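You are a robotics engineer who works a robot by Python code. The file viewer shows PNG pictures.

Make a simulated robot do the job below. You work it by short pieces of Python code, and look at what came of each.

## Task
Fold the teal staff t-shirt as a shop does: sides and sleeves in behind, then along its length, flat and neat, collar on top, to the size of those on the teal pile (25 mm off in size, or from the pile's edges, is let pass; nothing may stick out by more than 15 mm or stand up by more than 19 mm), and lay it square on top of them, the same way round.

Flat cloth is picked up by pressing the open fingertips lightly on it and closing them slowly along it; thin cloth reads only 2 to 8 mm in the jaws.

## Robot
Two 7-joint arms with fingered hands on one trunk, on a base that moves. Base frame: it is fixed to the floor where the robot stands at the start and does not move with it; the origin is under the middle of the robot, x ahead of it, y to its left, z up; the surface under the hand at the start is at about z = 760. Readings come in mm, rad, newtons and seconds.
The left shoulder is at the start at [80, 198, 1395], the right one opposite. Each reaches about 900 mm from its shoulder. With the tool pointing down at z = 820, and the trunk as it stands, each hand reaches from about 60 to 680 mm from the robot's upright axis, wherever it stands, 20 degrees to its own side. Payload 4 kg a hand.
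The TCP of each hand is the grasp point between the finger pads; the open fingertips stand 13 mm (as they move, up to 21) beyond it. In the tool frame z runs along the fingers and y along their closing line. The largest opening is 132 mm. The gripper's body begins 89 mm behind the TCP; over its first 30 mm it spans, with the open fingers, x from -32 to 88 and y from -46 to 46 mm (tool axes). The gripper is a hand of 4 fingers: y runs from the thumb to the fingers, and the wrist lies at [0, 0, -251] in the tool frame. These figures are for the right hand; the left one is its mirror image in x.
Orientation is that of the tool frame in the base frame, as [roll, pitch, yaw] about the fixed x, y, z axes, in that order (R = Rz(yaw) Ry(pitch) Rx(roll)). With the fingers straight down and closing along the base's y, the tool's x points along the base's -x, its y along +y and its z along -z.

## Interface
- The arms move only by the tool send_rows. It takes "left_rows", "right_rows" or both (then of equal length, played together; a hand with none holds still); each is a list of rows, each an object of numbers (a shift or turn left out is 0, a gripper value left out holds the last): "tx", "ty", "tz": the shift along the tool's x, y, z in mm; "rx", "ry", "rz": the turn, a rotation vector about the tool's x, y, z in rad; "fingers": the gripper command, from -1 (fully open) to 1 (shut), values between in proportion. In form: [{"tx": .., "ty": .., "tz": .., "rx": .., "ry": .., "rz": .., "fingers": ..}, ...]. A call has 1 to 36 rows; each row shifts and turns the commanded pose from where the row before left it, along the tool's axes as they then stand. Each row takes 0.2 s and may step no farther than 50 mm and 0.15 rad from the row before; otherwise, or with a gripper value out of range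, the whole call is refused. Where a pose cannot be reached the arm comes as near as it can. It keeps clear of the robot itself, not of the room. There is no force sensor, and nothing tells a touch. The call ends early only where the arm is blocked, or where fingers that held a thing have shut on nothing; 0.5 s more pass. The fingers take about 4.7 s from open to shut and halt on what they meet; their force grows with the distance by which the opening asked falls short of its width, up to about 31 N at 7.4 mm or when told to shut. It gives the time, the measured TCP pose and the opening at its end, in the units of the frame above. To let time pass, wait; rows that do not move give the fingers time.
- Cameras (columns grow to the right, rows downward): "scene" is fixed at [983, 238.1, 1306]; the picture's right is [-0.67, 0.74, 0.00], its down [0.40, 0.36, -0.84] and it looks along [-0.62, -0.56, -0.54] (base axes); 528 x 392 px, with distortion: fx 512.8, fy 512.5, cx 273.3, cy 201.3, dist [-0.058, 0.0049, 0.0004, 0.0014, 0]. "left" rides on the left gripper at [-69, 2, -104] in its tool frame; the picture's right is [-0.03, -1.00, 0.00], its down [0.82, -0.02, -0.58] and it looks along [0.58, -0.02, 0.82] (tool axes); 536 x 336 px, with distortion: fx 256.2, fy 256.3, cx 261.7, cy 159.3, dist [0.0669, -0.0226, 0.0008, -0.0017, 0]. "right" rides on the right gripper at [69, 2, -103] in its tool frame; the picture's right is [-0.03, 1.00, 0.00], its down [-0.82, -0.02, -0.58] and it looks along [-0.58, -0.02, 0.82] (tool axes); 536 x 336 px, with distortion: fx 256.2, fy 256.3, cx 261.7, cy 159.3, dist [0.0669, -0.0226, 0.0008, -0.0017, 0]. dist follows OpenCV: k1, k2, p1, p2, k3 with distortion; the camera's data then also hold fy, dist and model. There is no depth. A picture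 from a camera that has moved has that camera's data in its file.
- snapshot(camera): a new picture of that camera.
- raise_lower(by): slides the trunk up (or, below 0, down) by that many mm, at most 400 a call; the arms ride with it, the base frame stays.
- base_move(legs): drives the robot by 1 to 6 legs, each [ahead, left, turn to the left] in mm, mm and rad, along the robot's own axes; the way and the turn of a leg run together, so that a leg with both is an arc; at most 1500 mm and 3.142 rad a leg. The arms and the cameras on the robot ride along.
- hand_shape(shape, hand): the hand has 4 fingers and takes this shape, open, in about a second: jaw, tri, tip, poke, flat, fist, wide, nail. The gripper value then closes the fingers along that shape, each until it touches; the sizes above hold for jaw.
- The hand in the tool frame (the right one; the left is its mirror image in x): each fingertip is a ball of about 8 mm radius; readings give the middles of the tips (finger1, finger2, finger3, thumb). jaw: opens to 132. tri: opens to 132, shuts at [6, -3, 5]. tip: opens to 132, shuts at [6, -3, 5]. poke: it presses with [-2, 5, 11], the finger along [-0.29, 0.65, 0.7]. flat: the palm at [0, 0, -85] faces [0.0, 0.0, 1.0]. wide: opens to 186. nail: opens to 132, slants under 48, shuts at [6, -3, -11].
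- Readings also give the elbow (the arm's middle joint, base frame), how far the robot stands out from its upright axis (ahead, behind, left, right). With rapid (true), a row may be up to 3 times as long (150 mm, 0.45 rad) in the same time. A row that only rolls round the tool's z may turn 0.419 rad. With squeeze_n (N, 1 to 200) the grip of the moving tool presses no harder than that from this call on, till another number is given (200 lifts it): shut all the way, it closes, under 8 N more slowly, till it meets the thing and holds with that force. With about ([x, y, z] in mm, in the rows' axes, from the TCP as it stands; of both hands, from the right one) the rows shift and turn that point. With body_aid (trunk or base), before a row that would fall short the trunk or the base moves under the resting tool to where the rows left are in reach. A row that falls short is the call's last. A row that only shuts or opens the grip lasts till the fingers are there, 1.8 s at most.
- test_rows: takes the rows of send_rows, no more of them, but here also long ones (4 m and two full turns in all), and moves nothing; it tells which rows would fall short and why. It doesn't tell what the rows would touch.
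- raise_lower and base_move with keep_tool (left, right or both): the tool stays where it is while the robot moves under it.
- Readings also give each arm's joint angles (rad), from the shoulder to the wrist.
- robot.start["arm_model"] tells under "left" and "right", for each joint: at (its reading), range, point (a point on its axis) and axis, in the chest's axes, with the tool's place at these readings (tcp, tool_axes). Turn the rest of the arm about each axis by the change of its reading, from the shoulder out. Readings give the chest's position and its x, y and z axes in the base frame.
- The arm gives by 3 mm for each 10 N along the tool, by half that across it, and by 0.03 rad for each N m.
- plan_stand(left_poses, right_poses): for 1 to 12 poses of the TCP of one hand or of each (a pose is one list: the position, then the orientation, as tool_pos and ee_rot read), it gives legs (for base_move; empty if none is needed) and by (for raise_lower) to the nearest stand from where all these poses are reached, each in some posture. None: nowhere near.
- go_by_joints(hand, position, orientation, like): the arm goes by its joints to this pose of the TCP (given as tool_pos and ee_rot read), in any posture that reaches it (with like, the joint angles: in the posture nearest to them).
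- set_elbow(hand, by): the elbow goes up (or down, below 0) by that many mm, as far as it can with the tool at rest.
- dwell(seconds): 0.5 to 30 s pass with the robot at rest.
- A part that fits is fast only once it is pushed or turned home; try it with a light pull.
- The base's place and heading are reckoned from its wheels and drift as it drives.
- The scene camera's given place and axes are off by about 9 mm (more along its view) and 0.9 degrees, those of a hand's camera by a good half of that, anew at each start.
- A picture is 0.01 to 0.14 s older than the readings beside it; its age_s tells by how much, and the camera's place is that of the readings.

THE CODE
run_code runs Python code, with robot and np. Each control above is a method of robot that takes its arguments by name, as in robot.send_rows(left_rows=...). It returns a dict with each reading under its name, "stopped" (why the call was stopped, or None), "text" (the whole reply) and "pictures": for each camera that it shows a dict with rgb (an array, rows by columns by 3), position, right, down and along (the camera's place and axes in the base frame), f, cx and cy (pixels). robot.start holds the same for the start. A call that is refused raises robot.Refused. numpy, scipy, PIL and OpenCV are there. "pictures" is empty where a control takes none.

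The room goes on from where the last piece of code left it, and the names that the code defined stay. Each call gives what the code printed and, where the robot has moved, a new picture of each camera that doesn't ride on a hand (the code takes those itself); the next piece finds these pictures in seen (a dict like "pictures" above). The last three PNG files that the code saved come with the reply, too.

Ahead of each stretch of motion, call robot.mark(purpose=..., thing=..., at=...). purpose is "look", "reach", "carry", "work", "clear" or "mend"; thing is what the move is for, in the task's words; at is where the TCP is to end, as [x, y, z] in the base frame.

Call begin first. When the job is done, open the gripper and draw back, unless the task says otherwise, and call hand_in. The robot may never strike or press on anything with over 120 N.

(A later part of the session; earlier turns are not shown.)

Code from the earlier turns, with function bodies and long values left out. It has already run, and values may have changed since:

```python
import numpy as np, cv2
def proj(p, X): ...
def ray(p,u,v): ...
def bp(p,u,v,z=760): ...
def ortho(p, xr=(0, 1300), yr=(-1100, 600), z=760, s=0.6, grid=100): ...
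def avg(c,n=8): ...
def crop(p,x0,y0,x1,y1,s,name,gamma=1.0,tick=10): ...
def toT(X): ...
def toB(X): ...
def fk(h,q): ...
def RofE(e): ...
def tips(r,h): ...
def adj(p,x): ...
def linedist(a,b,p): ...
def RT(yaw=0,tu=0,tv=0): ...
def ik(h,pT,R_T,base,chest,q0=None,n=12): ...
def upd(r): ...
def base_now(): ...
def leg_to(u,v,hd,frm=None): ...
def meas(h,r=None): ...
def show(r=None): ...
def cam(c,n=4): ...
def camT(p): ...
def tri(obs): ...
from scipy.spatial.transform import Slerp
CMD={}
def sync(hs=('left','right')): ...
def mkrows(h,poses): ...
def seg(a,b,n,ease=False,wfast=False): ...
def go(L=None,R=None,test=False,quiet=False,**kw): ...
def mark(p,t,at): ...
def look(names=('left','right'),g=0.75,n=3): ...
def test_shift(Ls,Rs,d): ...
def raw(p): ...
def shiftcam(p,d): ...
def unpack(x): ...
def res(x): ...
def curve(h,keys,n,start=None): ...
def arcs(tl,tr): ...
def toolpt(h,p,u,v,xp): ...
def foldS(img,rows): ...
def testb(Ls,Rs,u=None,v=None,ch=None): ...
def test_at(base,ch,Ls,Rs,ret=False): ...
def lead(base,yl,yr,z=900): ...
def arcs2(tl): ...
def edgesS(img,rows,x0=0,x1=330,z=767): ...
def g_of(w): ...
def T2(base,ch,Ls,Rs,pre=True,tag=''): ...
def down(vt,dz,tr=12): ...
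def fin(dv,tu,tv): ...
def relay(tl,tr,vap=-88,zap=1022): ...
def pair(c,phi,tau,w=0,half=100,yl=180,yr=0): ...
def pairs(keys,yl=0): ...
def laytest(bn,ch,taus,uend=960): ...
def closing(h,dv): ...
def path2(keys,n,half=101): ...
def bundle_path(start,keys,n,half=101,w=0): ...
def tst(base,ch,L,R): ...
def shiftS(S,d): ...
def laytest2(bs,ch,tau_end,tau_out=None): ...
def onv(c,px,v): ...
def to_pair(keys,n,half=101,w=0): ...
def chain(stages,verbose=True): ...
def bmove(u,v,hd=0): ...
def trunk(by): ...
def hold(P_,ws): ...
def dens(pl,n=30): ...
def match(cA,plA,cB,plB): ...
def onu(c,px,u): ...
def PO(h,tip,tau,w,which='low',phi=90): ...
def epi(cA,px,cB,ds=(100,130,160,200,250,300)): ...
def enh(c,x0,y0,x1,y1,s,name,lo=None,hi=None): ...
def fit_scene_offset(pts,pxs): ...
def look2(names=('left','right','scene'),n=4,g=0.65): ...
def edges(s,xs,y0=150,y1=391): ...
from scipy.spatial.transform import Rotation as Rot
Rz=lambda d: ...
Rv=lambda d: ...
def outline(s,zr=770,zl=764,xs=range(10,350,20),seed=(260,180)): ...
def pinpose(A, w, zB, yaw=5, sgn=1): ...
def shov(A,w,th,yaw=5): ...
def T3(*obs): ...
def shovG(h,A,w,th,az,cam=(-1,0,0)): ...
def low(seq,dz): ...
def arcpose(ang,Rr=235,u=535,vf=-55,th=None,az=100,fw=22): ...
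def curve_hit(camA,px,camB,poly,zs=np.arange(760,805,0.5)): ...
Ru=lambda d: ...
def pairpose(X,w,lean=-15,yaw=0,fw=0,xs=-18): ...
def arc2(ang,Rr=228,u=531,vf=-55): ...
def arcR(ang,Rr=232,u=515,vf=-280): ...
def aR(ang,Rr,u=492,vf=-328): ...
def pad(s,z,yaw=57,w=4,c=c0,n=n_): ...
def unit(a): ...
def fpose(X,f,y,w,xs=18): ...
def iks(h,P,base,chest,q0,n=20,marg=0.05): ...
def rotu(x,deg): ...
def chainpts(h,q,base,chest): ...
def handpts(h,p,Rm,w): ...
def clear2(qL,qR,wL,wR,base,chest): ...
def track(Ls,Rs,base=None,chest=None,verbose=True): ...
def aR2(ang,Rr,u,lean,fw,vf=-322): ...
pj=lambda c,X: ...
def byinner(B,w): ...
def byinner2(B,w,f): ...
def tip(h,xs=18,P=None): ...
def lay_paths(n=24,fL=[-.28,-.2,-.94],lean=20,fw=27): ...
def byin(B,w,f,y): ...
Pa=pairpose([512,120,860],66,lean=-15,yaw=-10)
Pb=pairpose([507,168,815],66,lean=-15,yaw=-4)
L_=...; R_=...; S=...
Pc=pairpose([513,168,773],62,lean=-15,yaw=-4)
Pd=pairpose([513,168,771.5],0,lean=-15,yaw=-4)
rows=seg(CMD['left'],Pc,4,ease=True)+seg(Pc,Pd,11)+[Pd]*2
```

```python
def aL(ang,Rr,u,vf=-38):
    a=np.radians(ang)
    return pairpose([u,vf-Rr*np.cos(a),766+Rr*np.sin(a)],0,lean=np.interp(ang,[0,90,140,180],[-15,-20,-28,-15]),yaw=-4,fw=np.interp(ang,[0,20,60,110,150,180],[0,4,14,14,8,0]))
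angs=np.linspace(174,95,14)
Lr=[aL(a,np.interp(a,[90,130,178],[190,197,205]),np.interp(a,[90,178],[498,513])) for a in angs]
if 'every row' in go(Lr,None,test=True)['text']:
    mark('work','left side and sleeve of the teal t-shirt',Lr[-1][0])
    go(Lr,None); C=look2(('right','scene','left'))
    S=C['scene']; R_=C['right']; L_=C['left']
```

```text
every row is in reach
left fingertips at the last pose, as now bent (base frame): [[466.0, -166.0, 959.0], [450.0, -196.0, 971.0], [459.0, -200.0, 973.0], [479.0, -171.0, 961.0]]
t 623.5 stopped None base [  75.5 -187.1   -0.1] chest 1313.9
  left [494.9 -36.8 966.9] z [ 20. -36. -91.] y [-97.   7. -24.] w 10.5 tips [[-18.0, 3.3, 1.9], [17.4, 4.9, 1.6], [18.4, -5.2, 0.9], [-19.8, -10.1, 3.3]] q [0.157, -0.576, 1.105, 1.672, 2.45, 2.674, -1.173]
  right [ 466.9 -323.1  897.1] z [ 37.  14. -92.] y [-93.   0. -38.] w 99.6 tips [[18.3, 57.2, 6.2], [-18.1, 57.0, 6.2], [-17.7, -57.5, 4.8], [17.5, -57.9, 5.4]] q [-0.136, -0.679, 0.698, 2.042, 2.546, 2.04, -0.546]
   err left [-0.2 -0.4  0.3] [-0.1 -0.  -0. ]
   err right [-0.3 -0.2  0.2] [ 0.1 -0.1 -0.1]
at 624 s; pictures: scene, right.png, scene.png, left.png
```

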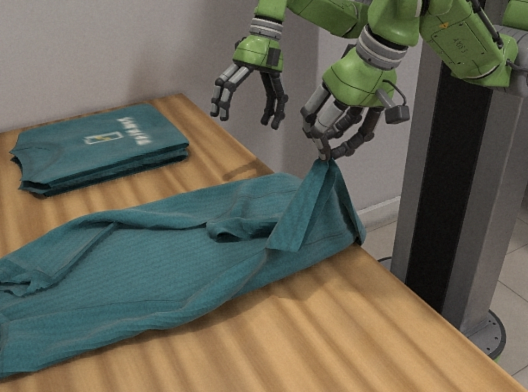

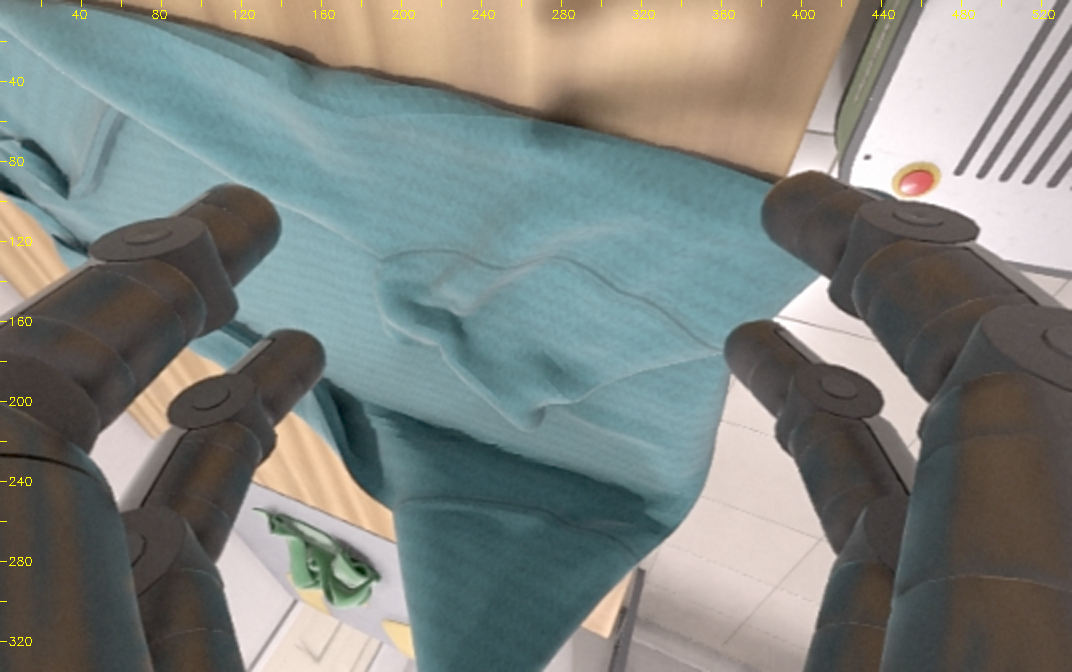

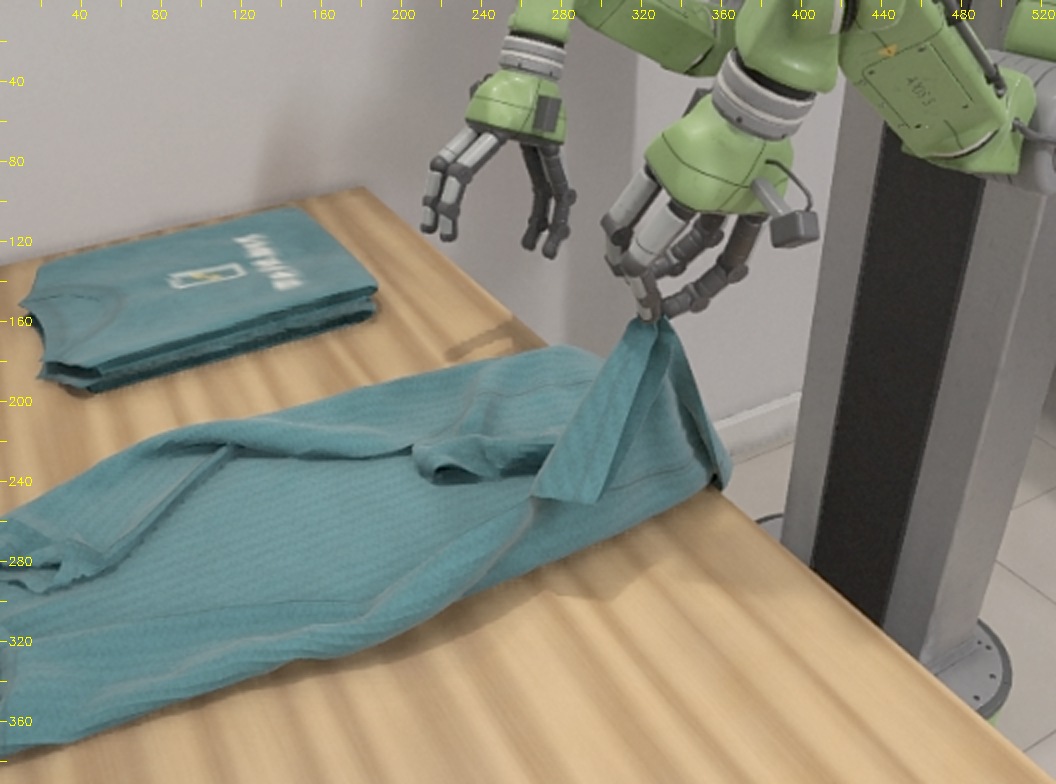

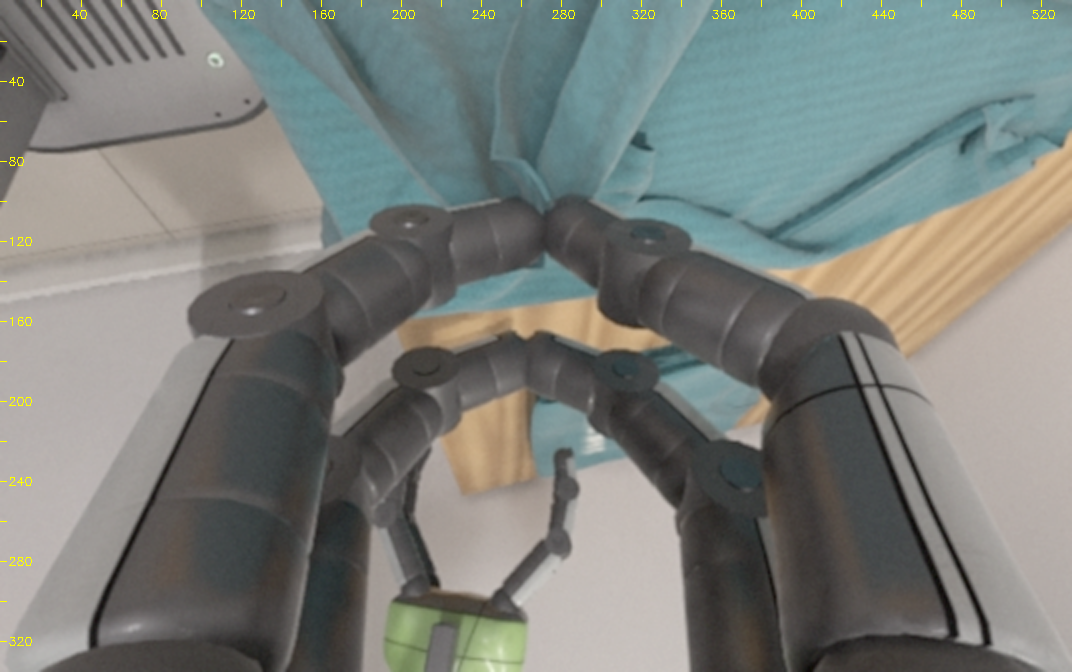

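```python
angs=np.linspace(90,16,15)
Lr=[aL(a,np.interp(a,[10,50,90],[176,184,190]),np.interp(a,[10,90],[488,498])) for a in angs]
Rr=seg(CMD['right'],pairpose([460,-385,890],100,lean=8,fw=22,xs=18),15,ease=True)
o=track(Lr[::3]+[Lr[-1]],Rr[::3]+[Rr[-1]],verbose=False); print([int(x[4][0]) for x in o])
if min(x[4][0] for x in o)>10 and 'every row' in go(Lr,Rr,test=True)['text']:
    mark('work','left side and sleeve of the teal t-shirt',Lr[-1][0])
    go(Lr,Rr); C=look2(('right','scene','left'))
    S=C['scene']; R_=C['right']; L_=C['left']; print(tip('left',-18))
```

```text
[218, 174, 135, 109, 100, 103]
every row is in reach
left fingertips at the last pose, as now bent (base frame): [[401.0, -342.0, 819.0], [387.0, -374.0, 828.0], [396.0, -377.0, 829.0], [414.0, -347.0, 817.0]]
right fingertips at the last pose, as now bent (base frame): [[274.0, -488.0, 868.0], [283.0, -454.0, 872.0], [384.0, -485.0, 916.0], [376.0, -520.0, 911.0]]
t 627.3 stopped None base [  75.5 -187.1   -0.1] chest 1306.9
  left [ 487.5 -224.7  824.6] z [  3. -27. -96.] y [-100.    7.   -6.] w 10.5 tips [[-18.0, 3.3, 1.9], [17.4, 4.9, 1.6], [18.4, -5.2, 0.9], [-19.8, -10.1, 3.3]] q [-0.466, -0.183, 0.545, 1.553, 2.611, 2.18, -0.316]
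  right [ 457.2 -368.2  896.9] z [ 37.  14. -92.] y [-93.   0. -38.] w 99.6 tips [[18.3, 57.2, 6.2], [-18.1, 57.0, 6.2], [-17.7, -57.5, 4.8], [17.5, -57.9, 5.4]] q [0.072, -0.724, 0.717, 2.079, 2.599, 2.091, -0.756]
   err left [ 0.4 -0.5  0.1] [0.1 0.  0. ]
   err right [-0.  -0.3 -0. ] [ 0.1 -0.1 -0.1]
[ 488.8 -208.3  814.8]
at 627 s; pictures: scene, right.png, scene.png, left.png
```

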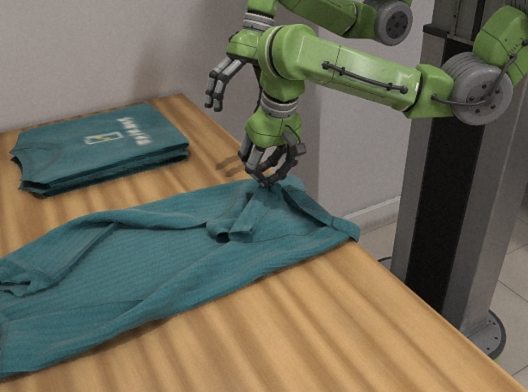

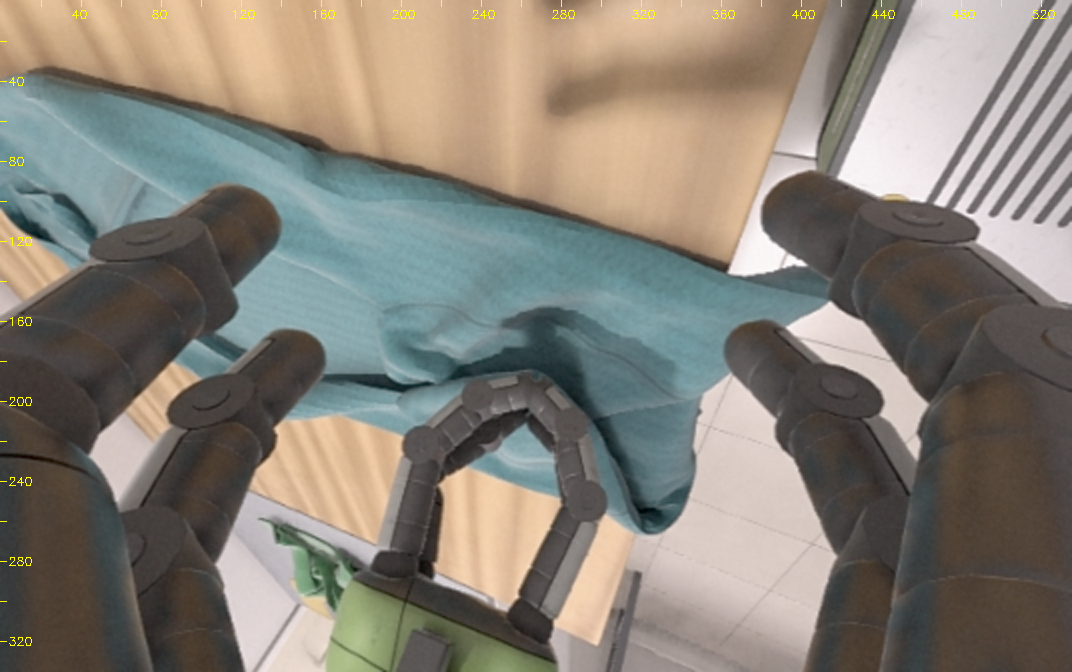

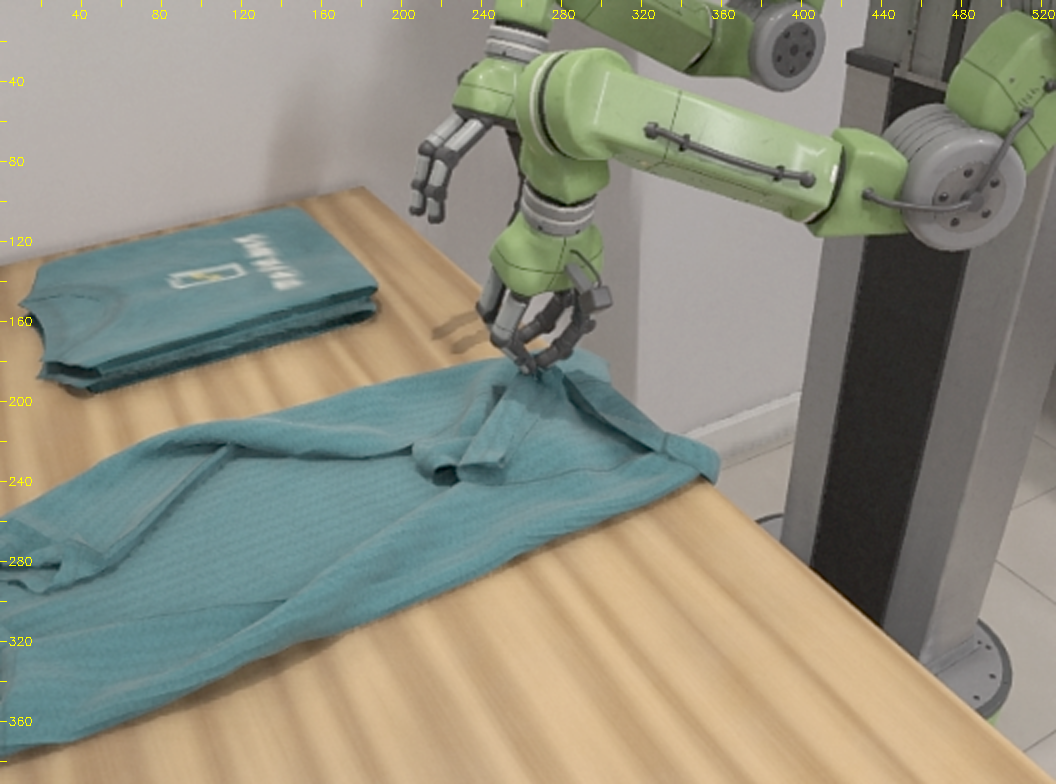

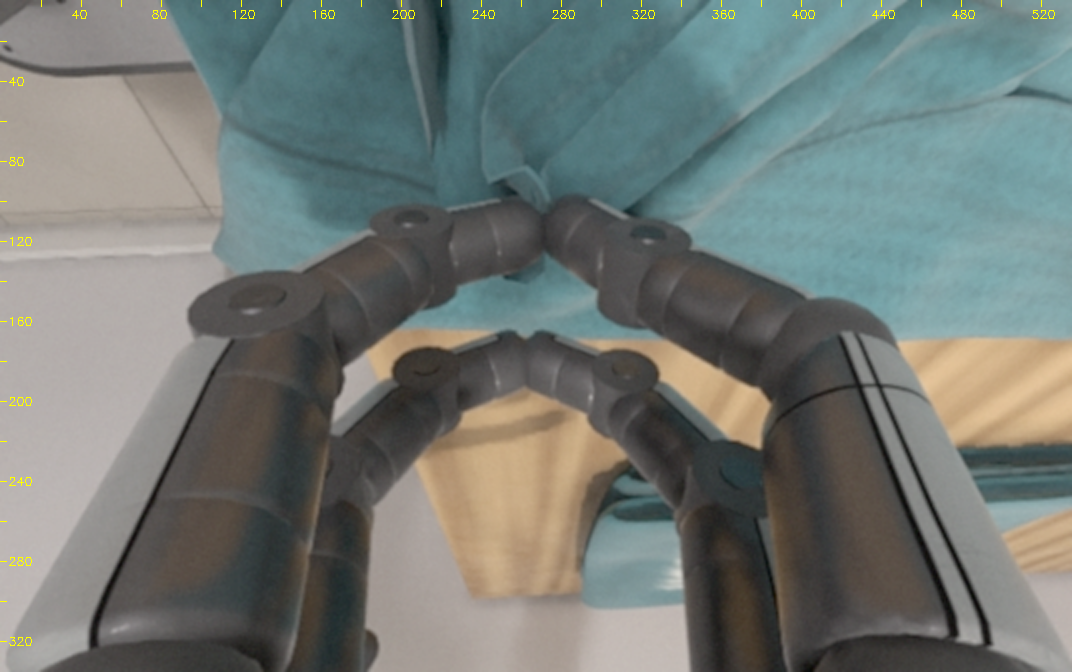

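```python
enh(S,190,160,380,300,6,'a.png'); enh(R_,170,120,430,290,4,'b.png')
print('left fold',[bp(S,*p,766) for p in [(20,372),(100,341),(170,315),(230,291),(290,264),(345,242),(357,241)]])
print('right fold',[bp(R_,*p,769) for p in [(20,36),(100,56),(170,80),(240,97),(300,116),(362,137),(400,133)]])
```

```text
left fold [array([951.6, -39.2, 766. ]), array([847.5, -40.4, 766. ]), array([747.5, -39.2, 766. ]), array([651.8, -41.1, 766. ]), array([541.7, -49.2, 766. ]), array([431.9, -51.3, 766. ]), array([412.8, -43.2, 766. ])]
right fold [array([ 836.3, -333.3,  769. ]), array([ 711.6, -326.3,  769. ]), array([ 620.2, -313.2,  769. ]), array([ 535.1, -309.3,  769. ]), array([ 470.6, -301. ,  769. ]), array([ 410.2, -291.3,  769. ]), array([ 381.9, -303.4,  769. ])]
at 627 s; pictures: a.png, b.png
```

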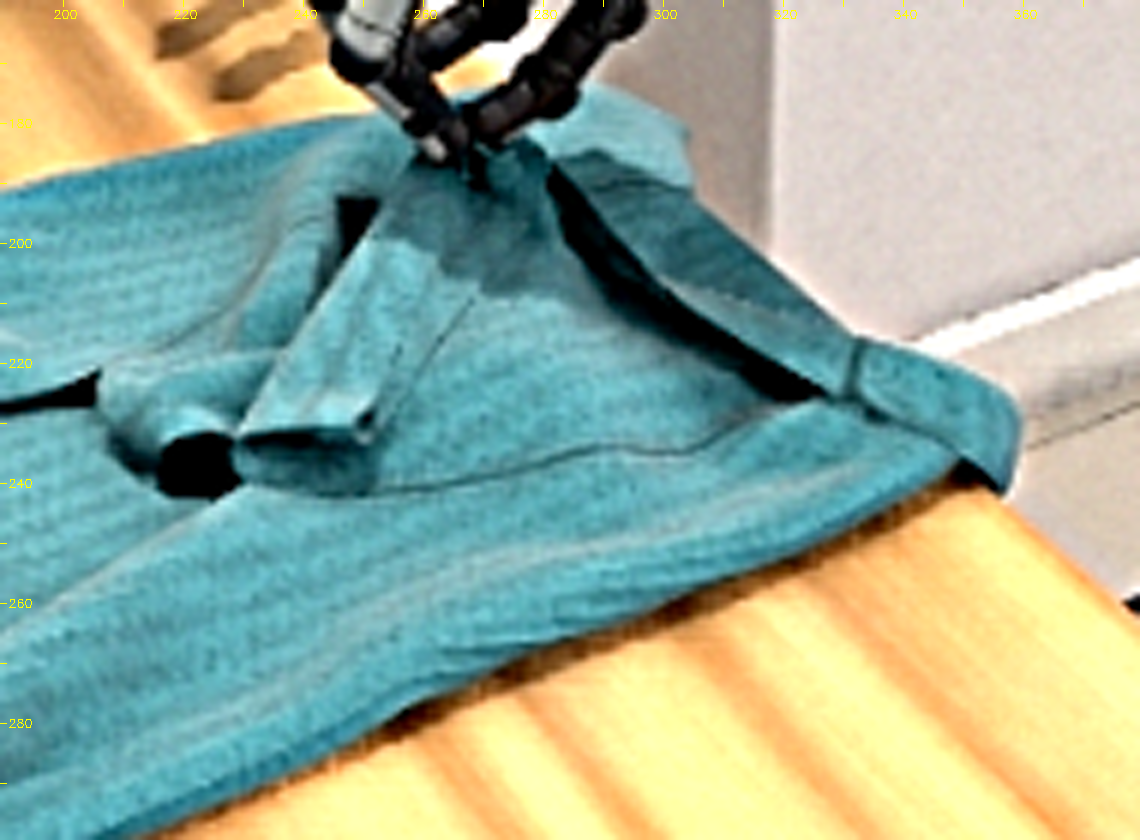

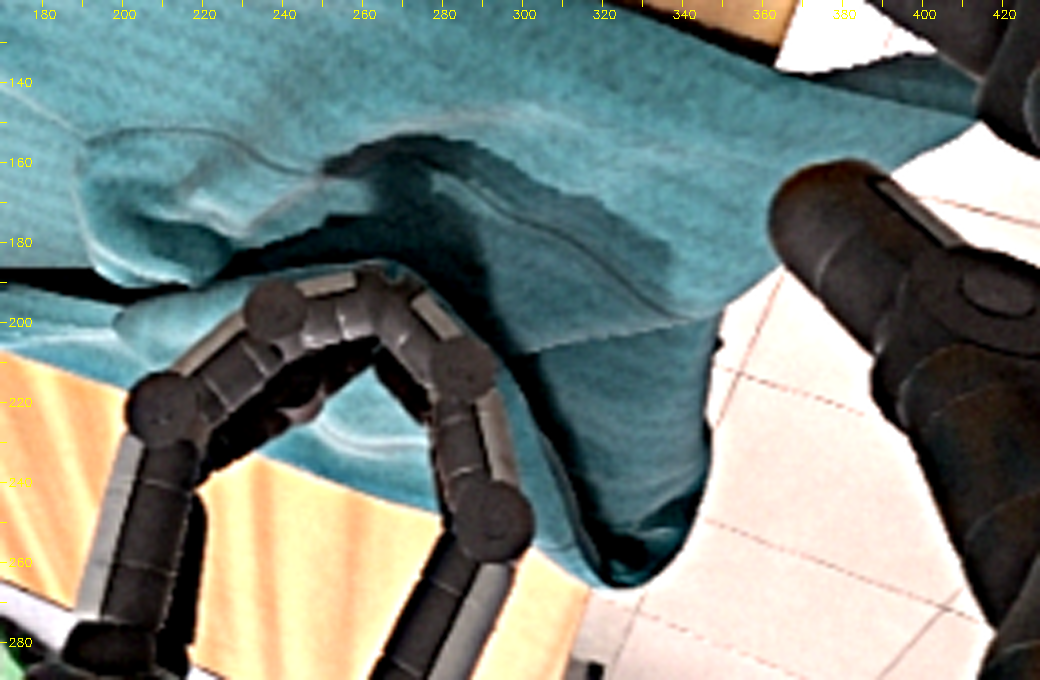

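```python
P0=pairpose([488,-208,789],0,lean=-15,yaw=-4)
P1=pairpose([488,-208,791],34,lean=-15,yaw=-4)
P2=pairpose([490,-200,835],44,lean=-15,yaw=-4)
P3=pairpose([500,-60,880],70,lean=-8,yaw=-4,fw=5)
rows=seg(CMD['left'],P0,3)+seg(P0,P1,5)+[P1]+curve('left',[(0.35,*P2),(1,*P3)],11,start=P1)
if 'every row' in go(rows,None,test=True)['text']:
    mark('work','left side and sleeve of the teal t-shirt',P0[0])
    go(rows,None); C=look2(('right','scene','left'))
    S=C['scene']; R_=C['right']; L_=C['left']; enh(S,190,160,380,300,6,'a.png'); enh(R_,130,100,430,290,3,'b.png'); enh(L_,0,0,536,336,2,'c.png')
```

```text
every row is in reach
left fingertips at the last pose, as now bent (base frame): [[455.0, -204.0, 884.0], [441.0, -237.0, 889.0], [450.0, -241.0, 890.0], [469.0, -209.0, 883.0]]
t 632.7 stopped None base [  75.5 -187.1   -0.1] chest 1306.9
  left [497.7 -76.9 887.7] z [  7. -14. -99.] y [-99.   7.  -8.] w 69.7 tips [[-17.4, 43.1, 6.4], [17.4, 43.2, 5.2], [17.8, -43.2, 4.6], [-18.9, -41.8, 4.8]] q [-0.147, -0.428, 0.922, 1.573, 2.234, 2.58, -0.92]
  right [ 457.2 -368.   897. ] z [ 37.  14. -92.] y [-93.   0. -38.] w 99.6 tips [[18.3, 57.2, 6.2], [-18.1, 57.0, 6.2], [-17.7, -57.5, 4.8], [17.5, -57.9, 5.4]] q [0.072, -0.724, 0.717, 2.079, 2.599, 2.091, -0.756]
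   err left [-0.5  0.2  0.4] [-0.2  0.1 -0.2]
   err right [ 0.  -0.1  0.1] [ 0.1 -0.1 -0.1]
at 633 s; pictures: scene, a.png, b.png, c.png
```

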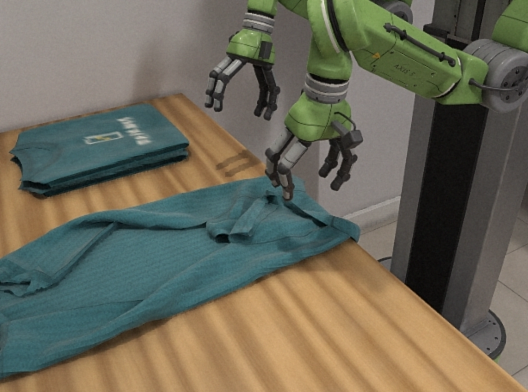

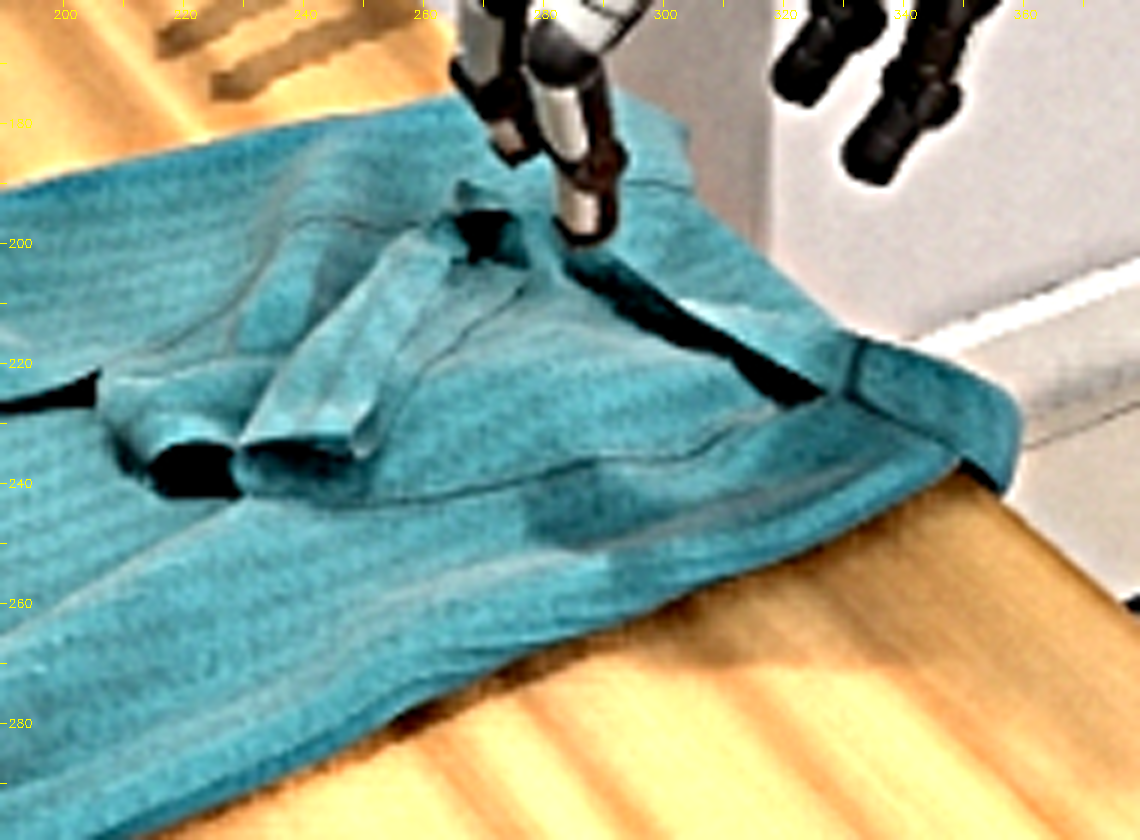

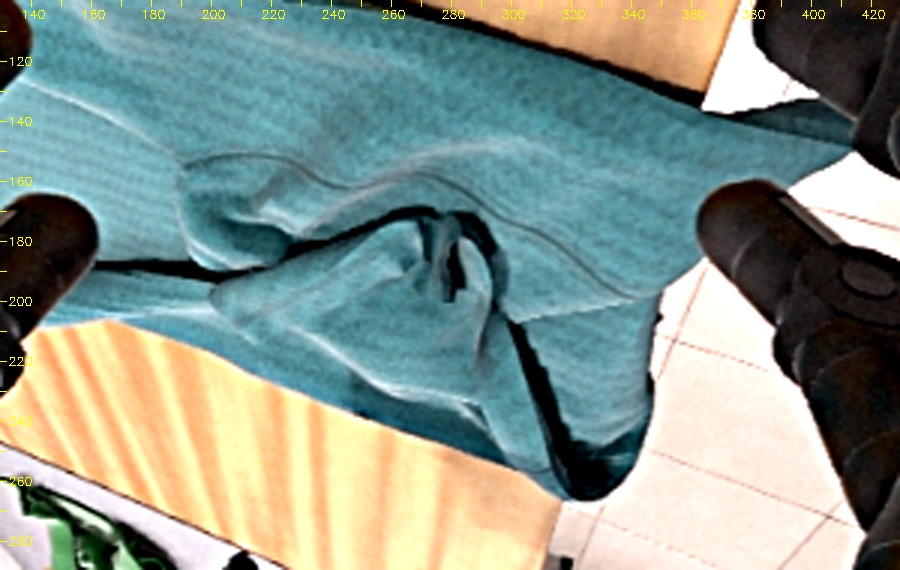

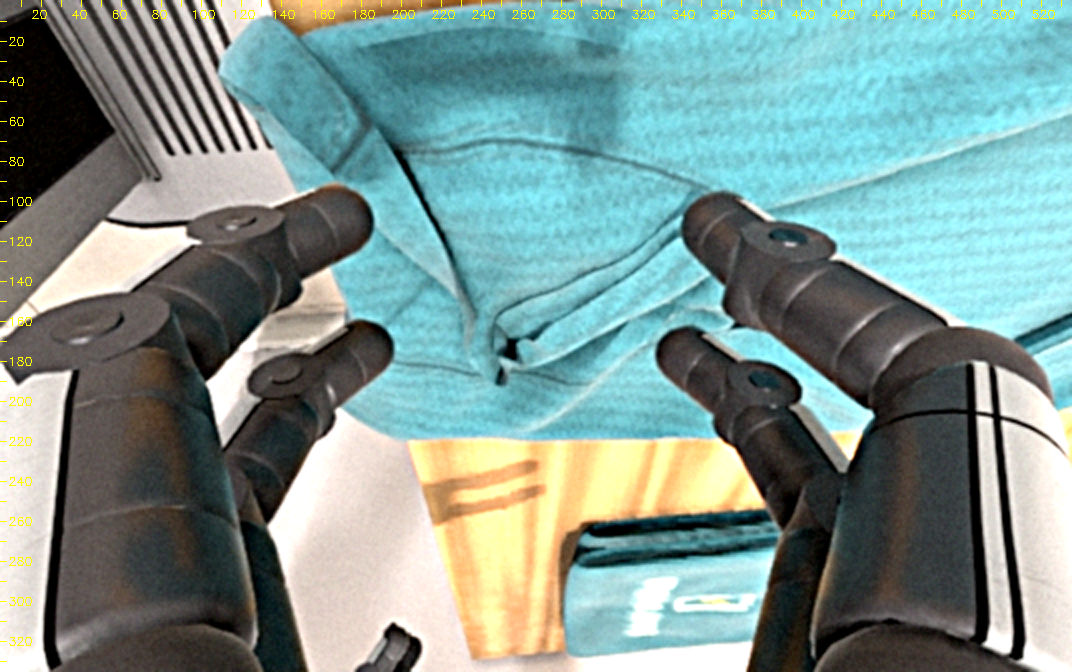

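```python
print('shoulder pt',tri([(S,(331,226)),(L_,(186,60))]),tri([(S,(331,226)),(L_,(186,60)),(R_,(302,255))]))
print('seam at nose',tri([(S,(333,216)),(L_,(166,85))]))
print('lip at fold',tri([(S,(349,236)),(L_,(152,18))]), bp(S,356,241,762))
lip=[(283,202),(302,209),(316,218),(331,226),(349,236)]
for p in [(200,78),(218,112),(232,150)]: print('lip',curve_hit(L_,p,S,lip,np.arange(765,810,.5)))
arm=[(232,243),(250,244),(270,242),(290,236),(306,235),(320,228)]
for p in [(205,74),(250,69),(300,77),(345,92)]: print('armhole',curve_hit(L_,p,S,arm,np.arange(760,800,.5)))
print('cuff corner',tri([(S,(250,236)),(R_,(214,214))]),'armpit',tri([(S,(229,237)),(R_,(199,198))]))
print('fold',[bp(L_,*p,769) for p in [(155,17),(200,6),(250,0),(130,8),(110,35)]])
enh(L_,100,0,380,200,4,'c.png')
```

```text
shoulder pt (array([451.6, -66.6, 796.9]), [0.3, 0.3]) (array([446.8, -71.1, 790.1]), [2.2, 3.4, 3.1])
seam at nose (array([435.3, -82.1, 801.9]), [1.6, 1.6])
lip at fold (array([433.4, -42.1, 785.1]), [1.0, 1.0]) [410.8 -48.1 762. ]
lip (array([458.5, -78.8, 799.5]), np.float64(0.9))
lip (array([ 466.8, -106.3,  802.5]), np.float64(1.6))
lip (array([ 471.3, -155.3,  793. ]), np.float64(0.7))
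armhole (array([459.9, -83.3, 783.5]), np.float64(3.9))
armhole (array([495.2, -81.3, 785.5]), np.float64(0.9))
armhole (array([534.5, -90.9, 786.5]), np.float64(0.4))
armhole (array([ 577.9, -113.9,  776.5]), np.float64(1.6))
cuff corner (array([ 582.5, -111.5,  796.7]), [2.2, 2.2]) armpit (array([ 609.1, -133. ,  791. ]), [1.2, 1.2])
fold [array([431.6, -46.1, 769. ]), array([464.3, -41.2, 769. ]), array([499.6, -39.8, 769. ]), array([417. , -39.8, 769. ]), array([396.2, -55.8, 769. ])]
at 633 s; pictures: c.png
```

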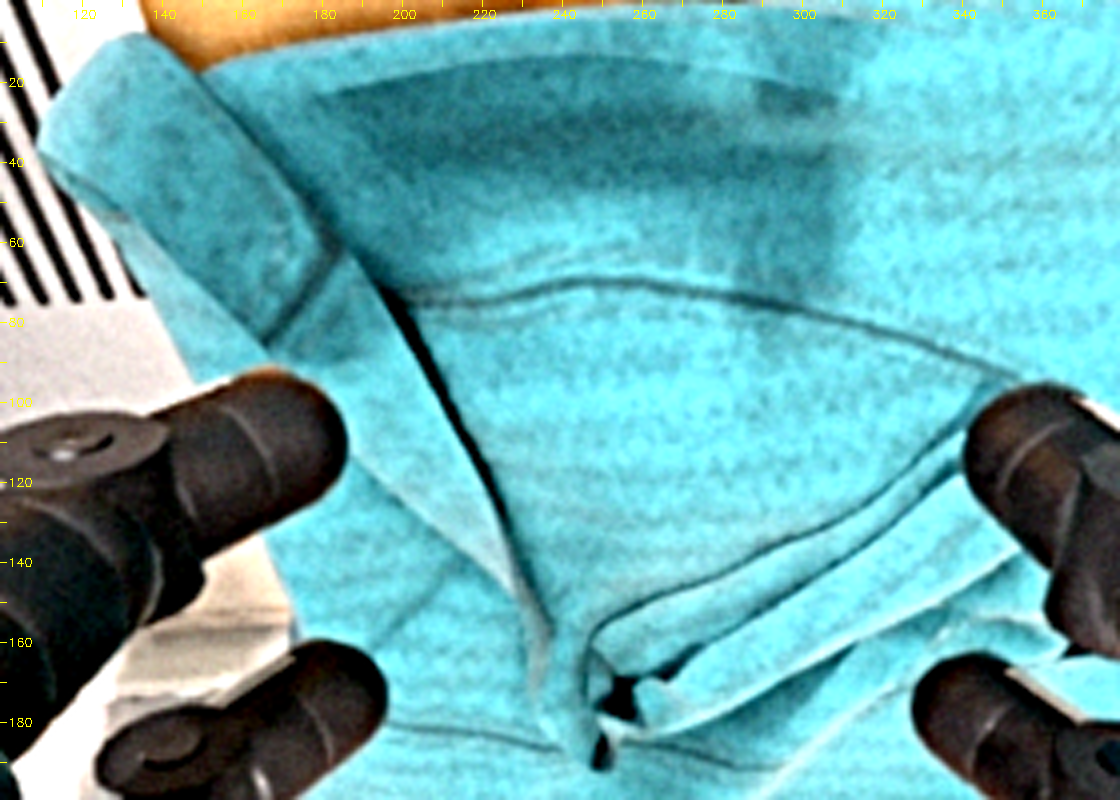

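```python
def hook(B,d,w,tilt,side,xs=0):
    "ball of the trailing finger at B, sweeping along d (horizontal); side=+1: it is the +y finger"
    d=unit([d[0],d[1],0]); t=np.radians(tilt); f=d*np.sin(t)+np.array([0,0,-np.cos(t)]); y=-d*side
    P=fpose([0,0,0],f,y,w,xs); return fpose(np.array(B,float)-side*P[1][:,1]*(w/2+8),f,y,w,xs)
d1=np.array([-0.88,-0.47,0]); c1=np.array([460,-84,0.])
H=lambda s,z: hook(c1+s*d1+[0,0,z],d1,70,12,-1)
rows=curve('left',[(0.7,*H(-26,815)),(1,*H(-22,786))],10)
rows+=curve('left',[(0.3,*H(5,785)),(0.65,*H(42,785)),(1,*H(82,783))],12,start=rows[-1])
o=track(rows[::3]+[rows[-1]],[CMD['right']]*9,verbose=False); print([int(x[4][0]) for x in o])
if min(x[4][0] for x in o)>10 and 'every row' in go(rows,None,test=True)['text']:
    mark('work','left shoulder of the teal t-shirt',rows[-1][0])
    go(rows,None); C=look2(('right','scene','left'))
    S=C['scene']; R_=C['right']; L_=C['left']; enh(S,190,160,380,300,6,'a.png'); enh(R_,130,100,430,290,3,'b.png'); enh(L_,0,0,536,336,2,'c.png')
```

```text
[224, 212, 198, 197, 187, 178, 170, 157, 157]
every row is in reach
left fingertips at the last pose, as now bent (base frame): [[247.0, -231.0, 801.0], [254.0, -266.0, 801.0], [337.0, -250.0, 784.0], [329.0, -214.0, 784.0]]
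t 637.5 stopped None base [  75.5 -187.1   -0.1] chest 1309.4
  left [ 351.5 -142.4  797.6] z [-18.  -9. -98.] y [-86. -46.  20.] w 70.0 tips [[-17.4, 43.1, 6.4], [17.4, 43.2, 5.2], [17.8, -43.2, 4.6], [-18.9, -43.4, 5.2]] q [-0.476, -0.527, 0.628, 1.726, 2.318, 2.527, 0.019]
  right [ 456.7 -367.9  897.2] z [ 37.  14. -92.] y [-93.   0. -38.] w 99.6 tips [[18.3, 57.2, 6.2], [-18.1, 57.0, 6.2], [-17.7, -57.5, 4.8], [17.5, -57.9, 5.4]] q [0.072, -0.693, 0.665, 2.105, 2.594, 2.1, -0.759]
   err left [-0.2 -0.6  0.8] [ 0.2 -0.1  0. ]
   err right [-0.5 -0.1  0.3] [ 0.1 -0.1 -0.1]
at 638 s; pictures: scene, a.png, b.png, c.png
```

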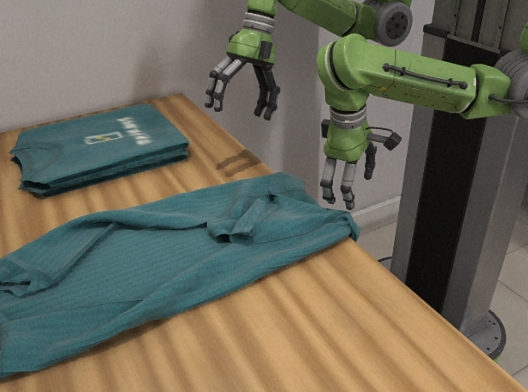

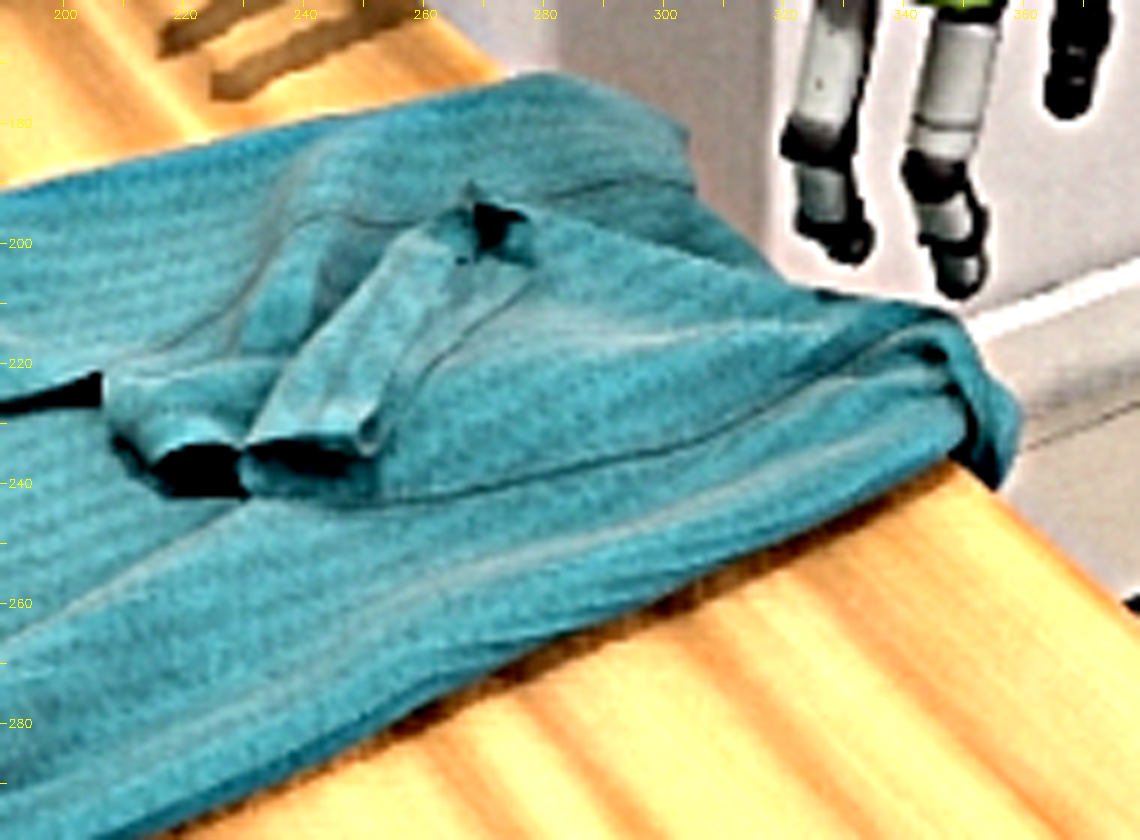

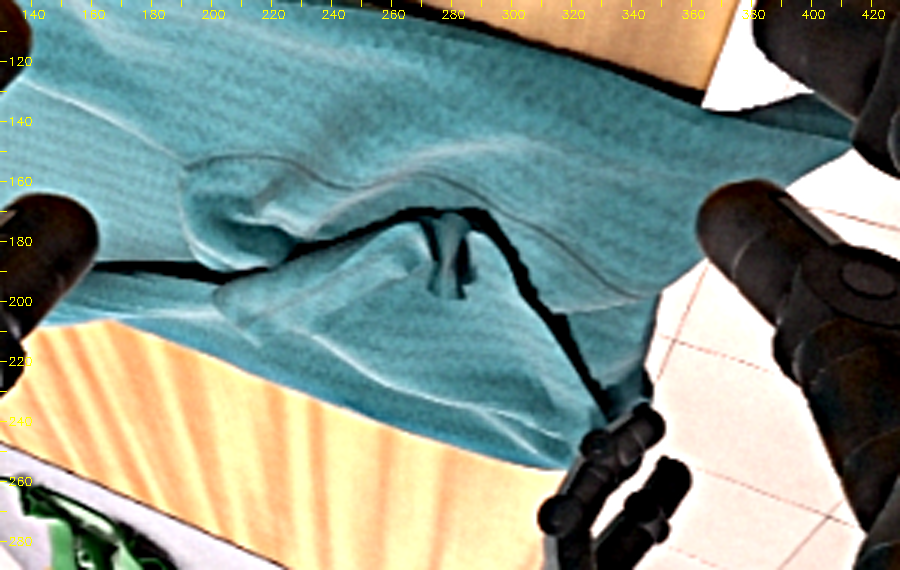

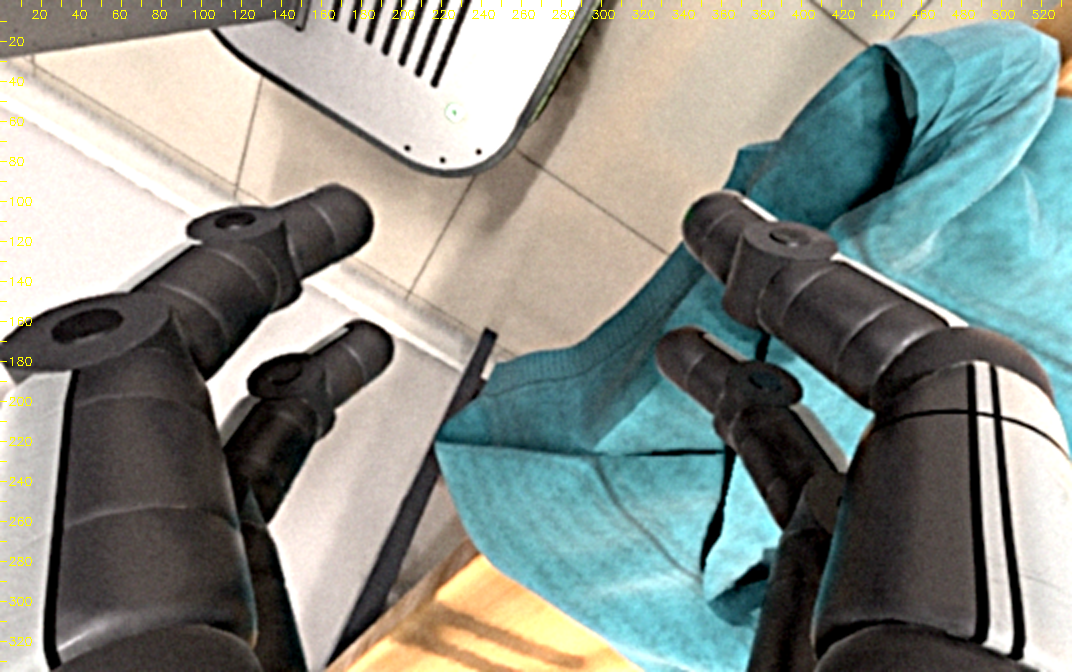

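```python
enh(S,310,195,375,255,14,'a.png'); enh(L_,350,0,536,160,6,'c.png')
print('L neck',bp(L_,369,75,735),bp(L_,369,75,720),'R neck',bp(L_,248,183,735),bp(L_,248,183,720))
print(L_['position'])
```

```text
L neck [ 384.9 -100.4  735. ] [ 389.4 -102.8  720. ] R neck [ 365.6 -221.9  735. ] [ 368.3 -235.5  720. ]
[336.  -74.3 898.3]
at 638 s; pictures: a.png, c.png
```

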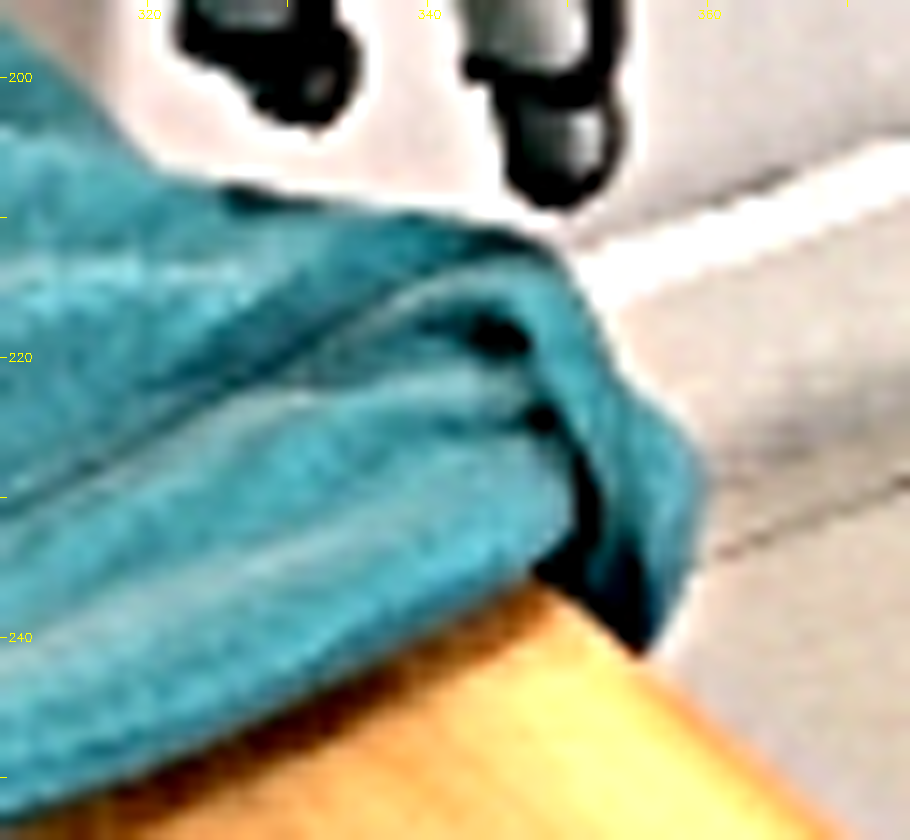

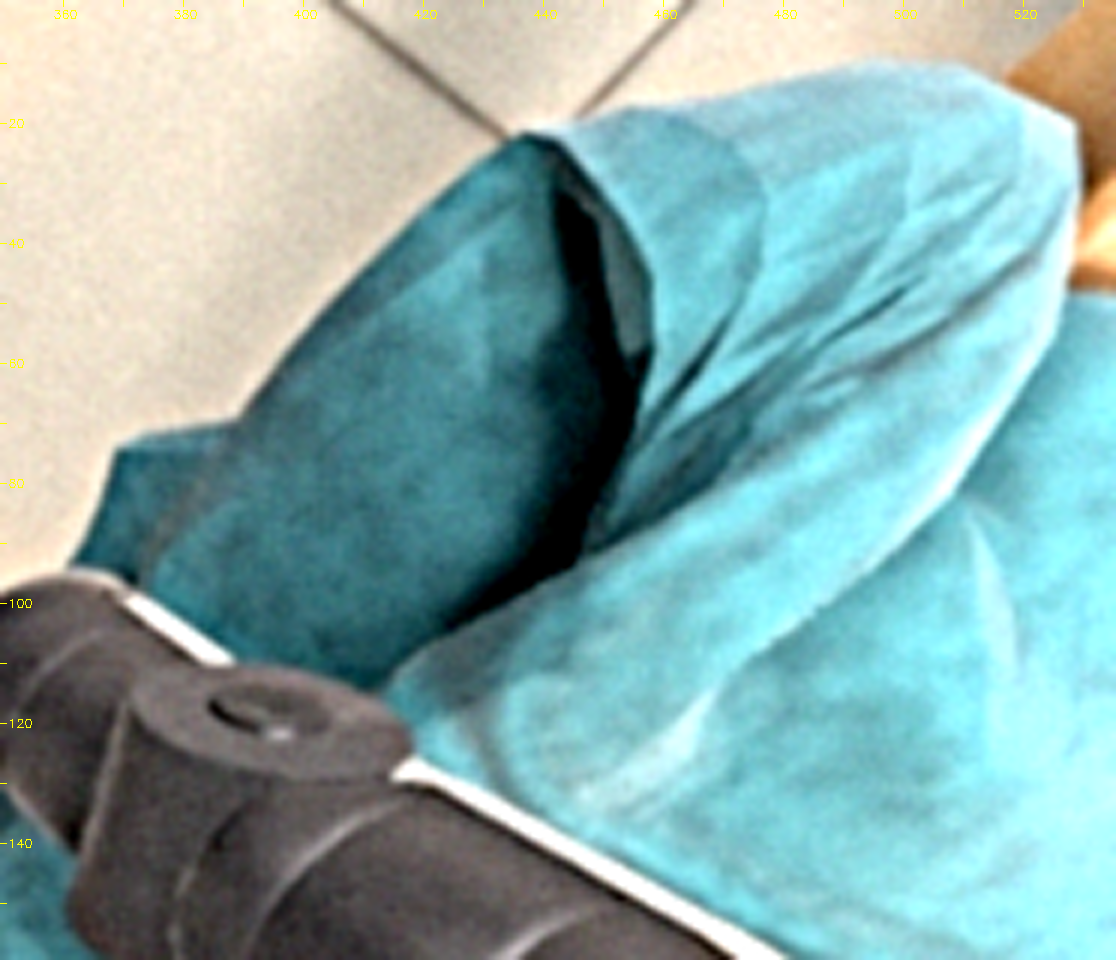

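```python
def hook2(B,d,w,tilt,side,lean,xs=0):
    d=unit([d[0],d[1],0]); t=np.radians(tilt); f=d*np.sin(t)+np.array([0,0,-np.cos(t)]); f=Ru(lean)@f; y=-d*side
    P=fpose([0,0,0],f,y,w,xs); return fpose(np.array(B,float)-side*P[1][:,1]*(w/2+8),f,y,w,xs)
H=lambda u,v,z: hook2([u,v,z],[-1,0],70,12,-1,-15,xs=-18)
rows=curve('left',[(0.3,*H(390,-75,825)),(0.7,*H(440,-38,818)),(1,*H(446,-34,781))],10)
rows+=curve('left',[(0.3,*H(422,-36,780)),(0.65,*H(388,-40,774)),(1,*H(350,-42,768))],11,start=rows[-1])
print(tip('left',18,rows[9]),tip('left',-18,rows[9]))
if 'every row' in go(rows,None,test=True)['text']:
    mark('work','left shoulder of the teal t-shirt',rows[-1][0])
    go(rows,None); C=look2(('right','scene','left'))
    S=C['scene']; R_=C['right']; L_=C['left']; enh(S,190,160,380,300,6,'a.png'); enh(R_,130,100,430,290,3,'b.png'); enh(L_,0,0,536,336,2,'c.png')
```

```text
[403.9 -66.5 799. ] [403.9 -31.7 789.6]
every row is in reach
left fingertips at the last pose, as now bent (base frame): [[242.0, -115.0, 785.0], [232.0, -148.0, 794.0], [311.0, -178.0, 778.0], [322.0, -144.0, 769.0]]
Traceback (most recent call last):
  File "code320", line 10, in <module>
    go(rows,None); C=look2(('right','scene','left'))
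    ~~^^^^^^^^^^^
  File "code10", line 28, in go
    r=upd(robot.send_rows(**a,**kw))
          ~~~~~~~~~~~~~~~^^^^^^^^^^
Refused: row 1 steps farther than a row can; nothing moved
at 638 s; pictures: scene
```

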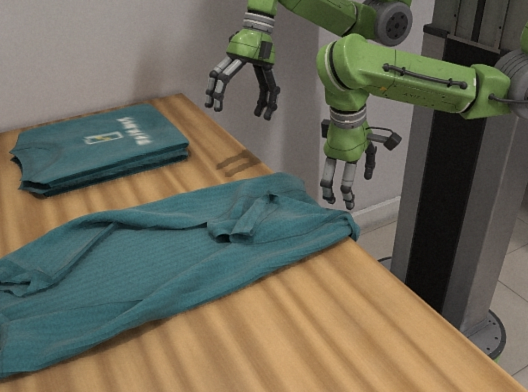

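```python
def maxstep(h,rows):
    r=mkrows(h,rows); return max(np.linalg.norm([x['tx'],x['ty'],x['tz']]) for x in r), max(np.linalg.norm([x['rx'],x['ry'],x['rz']]) for x in r)
a=H(390,-75,828); a=(a[0],Slerp([0,1],Rot.from_matrix([CMD['left'][1],a[1]]))(0.5).as_matrix(),70)
rows=curve('left',[(0.33,*a),(0.7,*H(440,-38,818)),(1,*H(446,-34,781))],11)
rows+=curve('left',[(0.3,*H(422,-36,780)),(0.65,*H(388,-40,774)),(1,*H(350,-42,768))],11,start=rows[-1])
print(maxstep('left',rows))
if 'every row' in go(rows,None,test=True)['text']:
    mark('work','left shoulder of the teal t-shirt',rows[-1][0])
    go(rows,None); C=look2(('right','scene','left'))
    S=C['scene']; R_=C['right']; L_=C['left']; enh(S,190,160,380,300,6,'a.png'); enh(R_,130,100,430,290,3,'b.png'); enh(L_,0,0,536,336,2,'c.png')
```

```text
(np.float64(26.244938556850407), np.float64(0.07641757552101551))
every row is in reach
left fingertips at the last pose, as now bent (base frame): [[242.0, -115.0, 785.0], [232.0, -148.0, 794.0], [311.0, -178.0, 778.0], [322.0, -144.0, 768.0]]
t 643.0 stopped None base [  75.5 -187.1   -0.1] chest 1312.6
  left [308.2 -56.5 786.9] z [-21. -26. -94.] y [-98.   5.  20.] w 70.0 tips [[-17.4, 43.1, 6.4], [17.4, 43.2, 5.2], [17.8, -43.2, 4.6], [-18.9, -43.4, 5.2]] q [0.005, -0.871, 0.815, 1.71, 2.524, 2.367, -0.867]
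  right [ 456.6 -367.9  897.3] z [ 37.  14. -92.] y [-93.   0. -38.] w 99.6 tips [[18.3, 57.2, 6.2], [-18.1, 57.0, 6.2], [-17.7, -57.5, 4.8], [17.5, -57.9, 5.4]] q [0.072, -0.66, 0.611, 2.129, 2.59, 2.103, -0.761]
   err left [-0.7 -0.7  0.9] [-0.2 -0.1  0.1]
   err right [-0.7 -0.   0.4] [ 0.1 -0.1 -0.1]
at 643 s; pictures: scene, a.png, b.png, c.png
```

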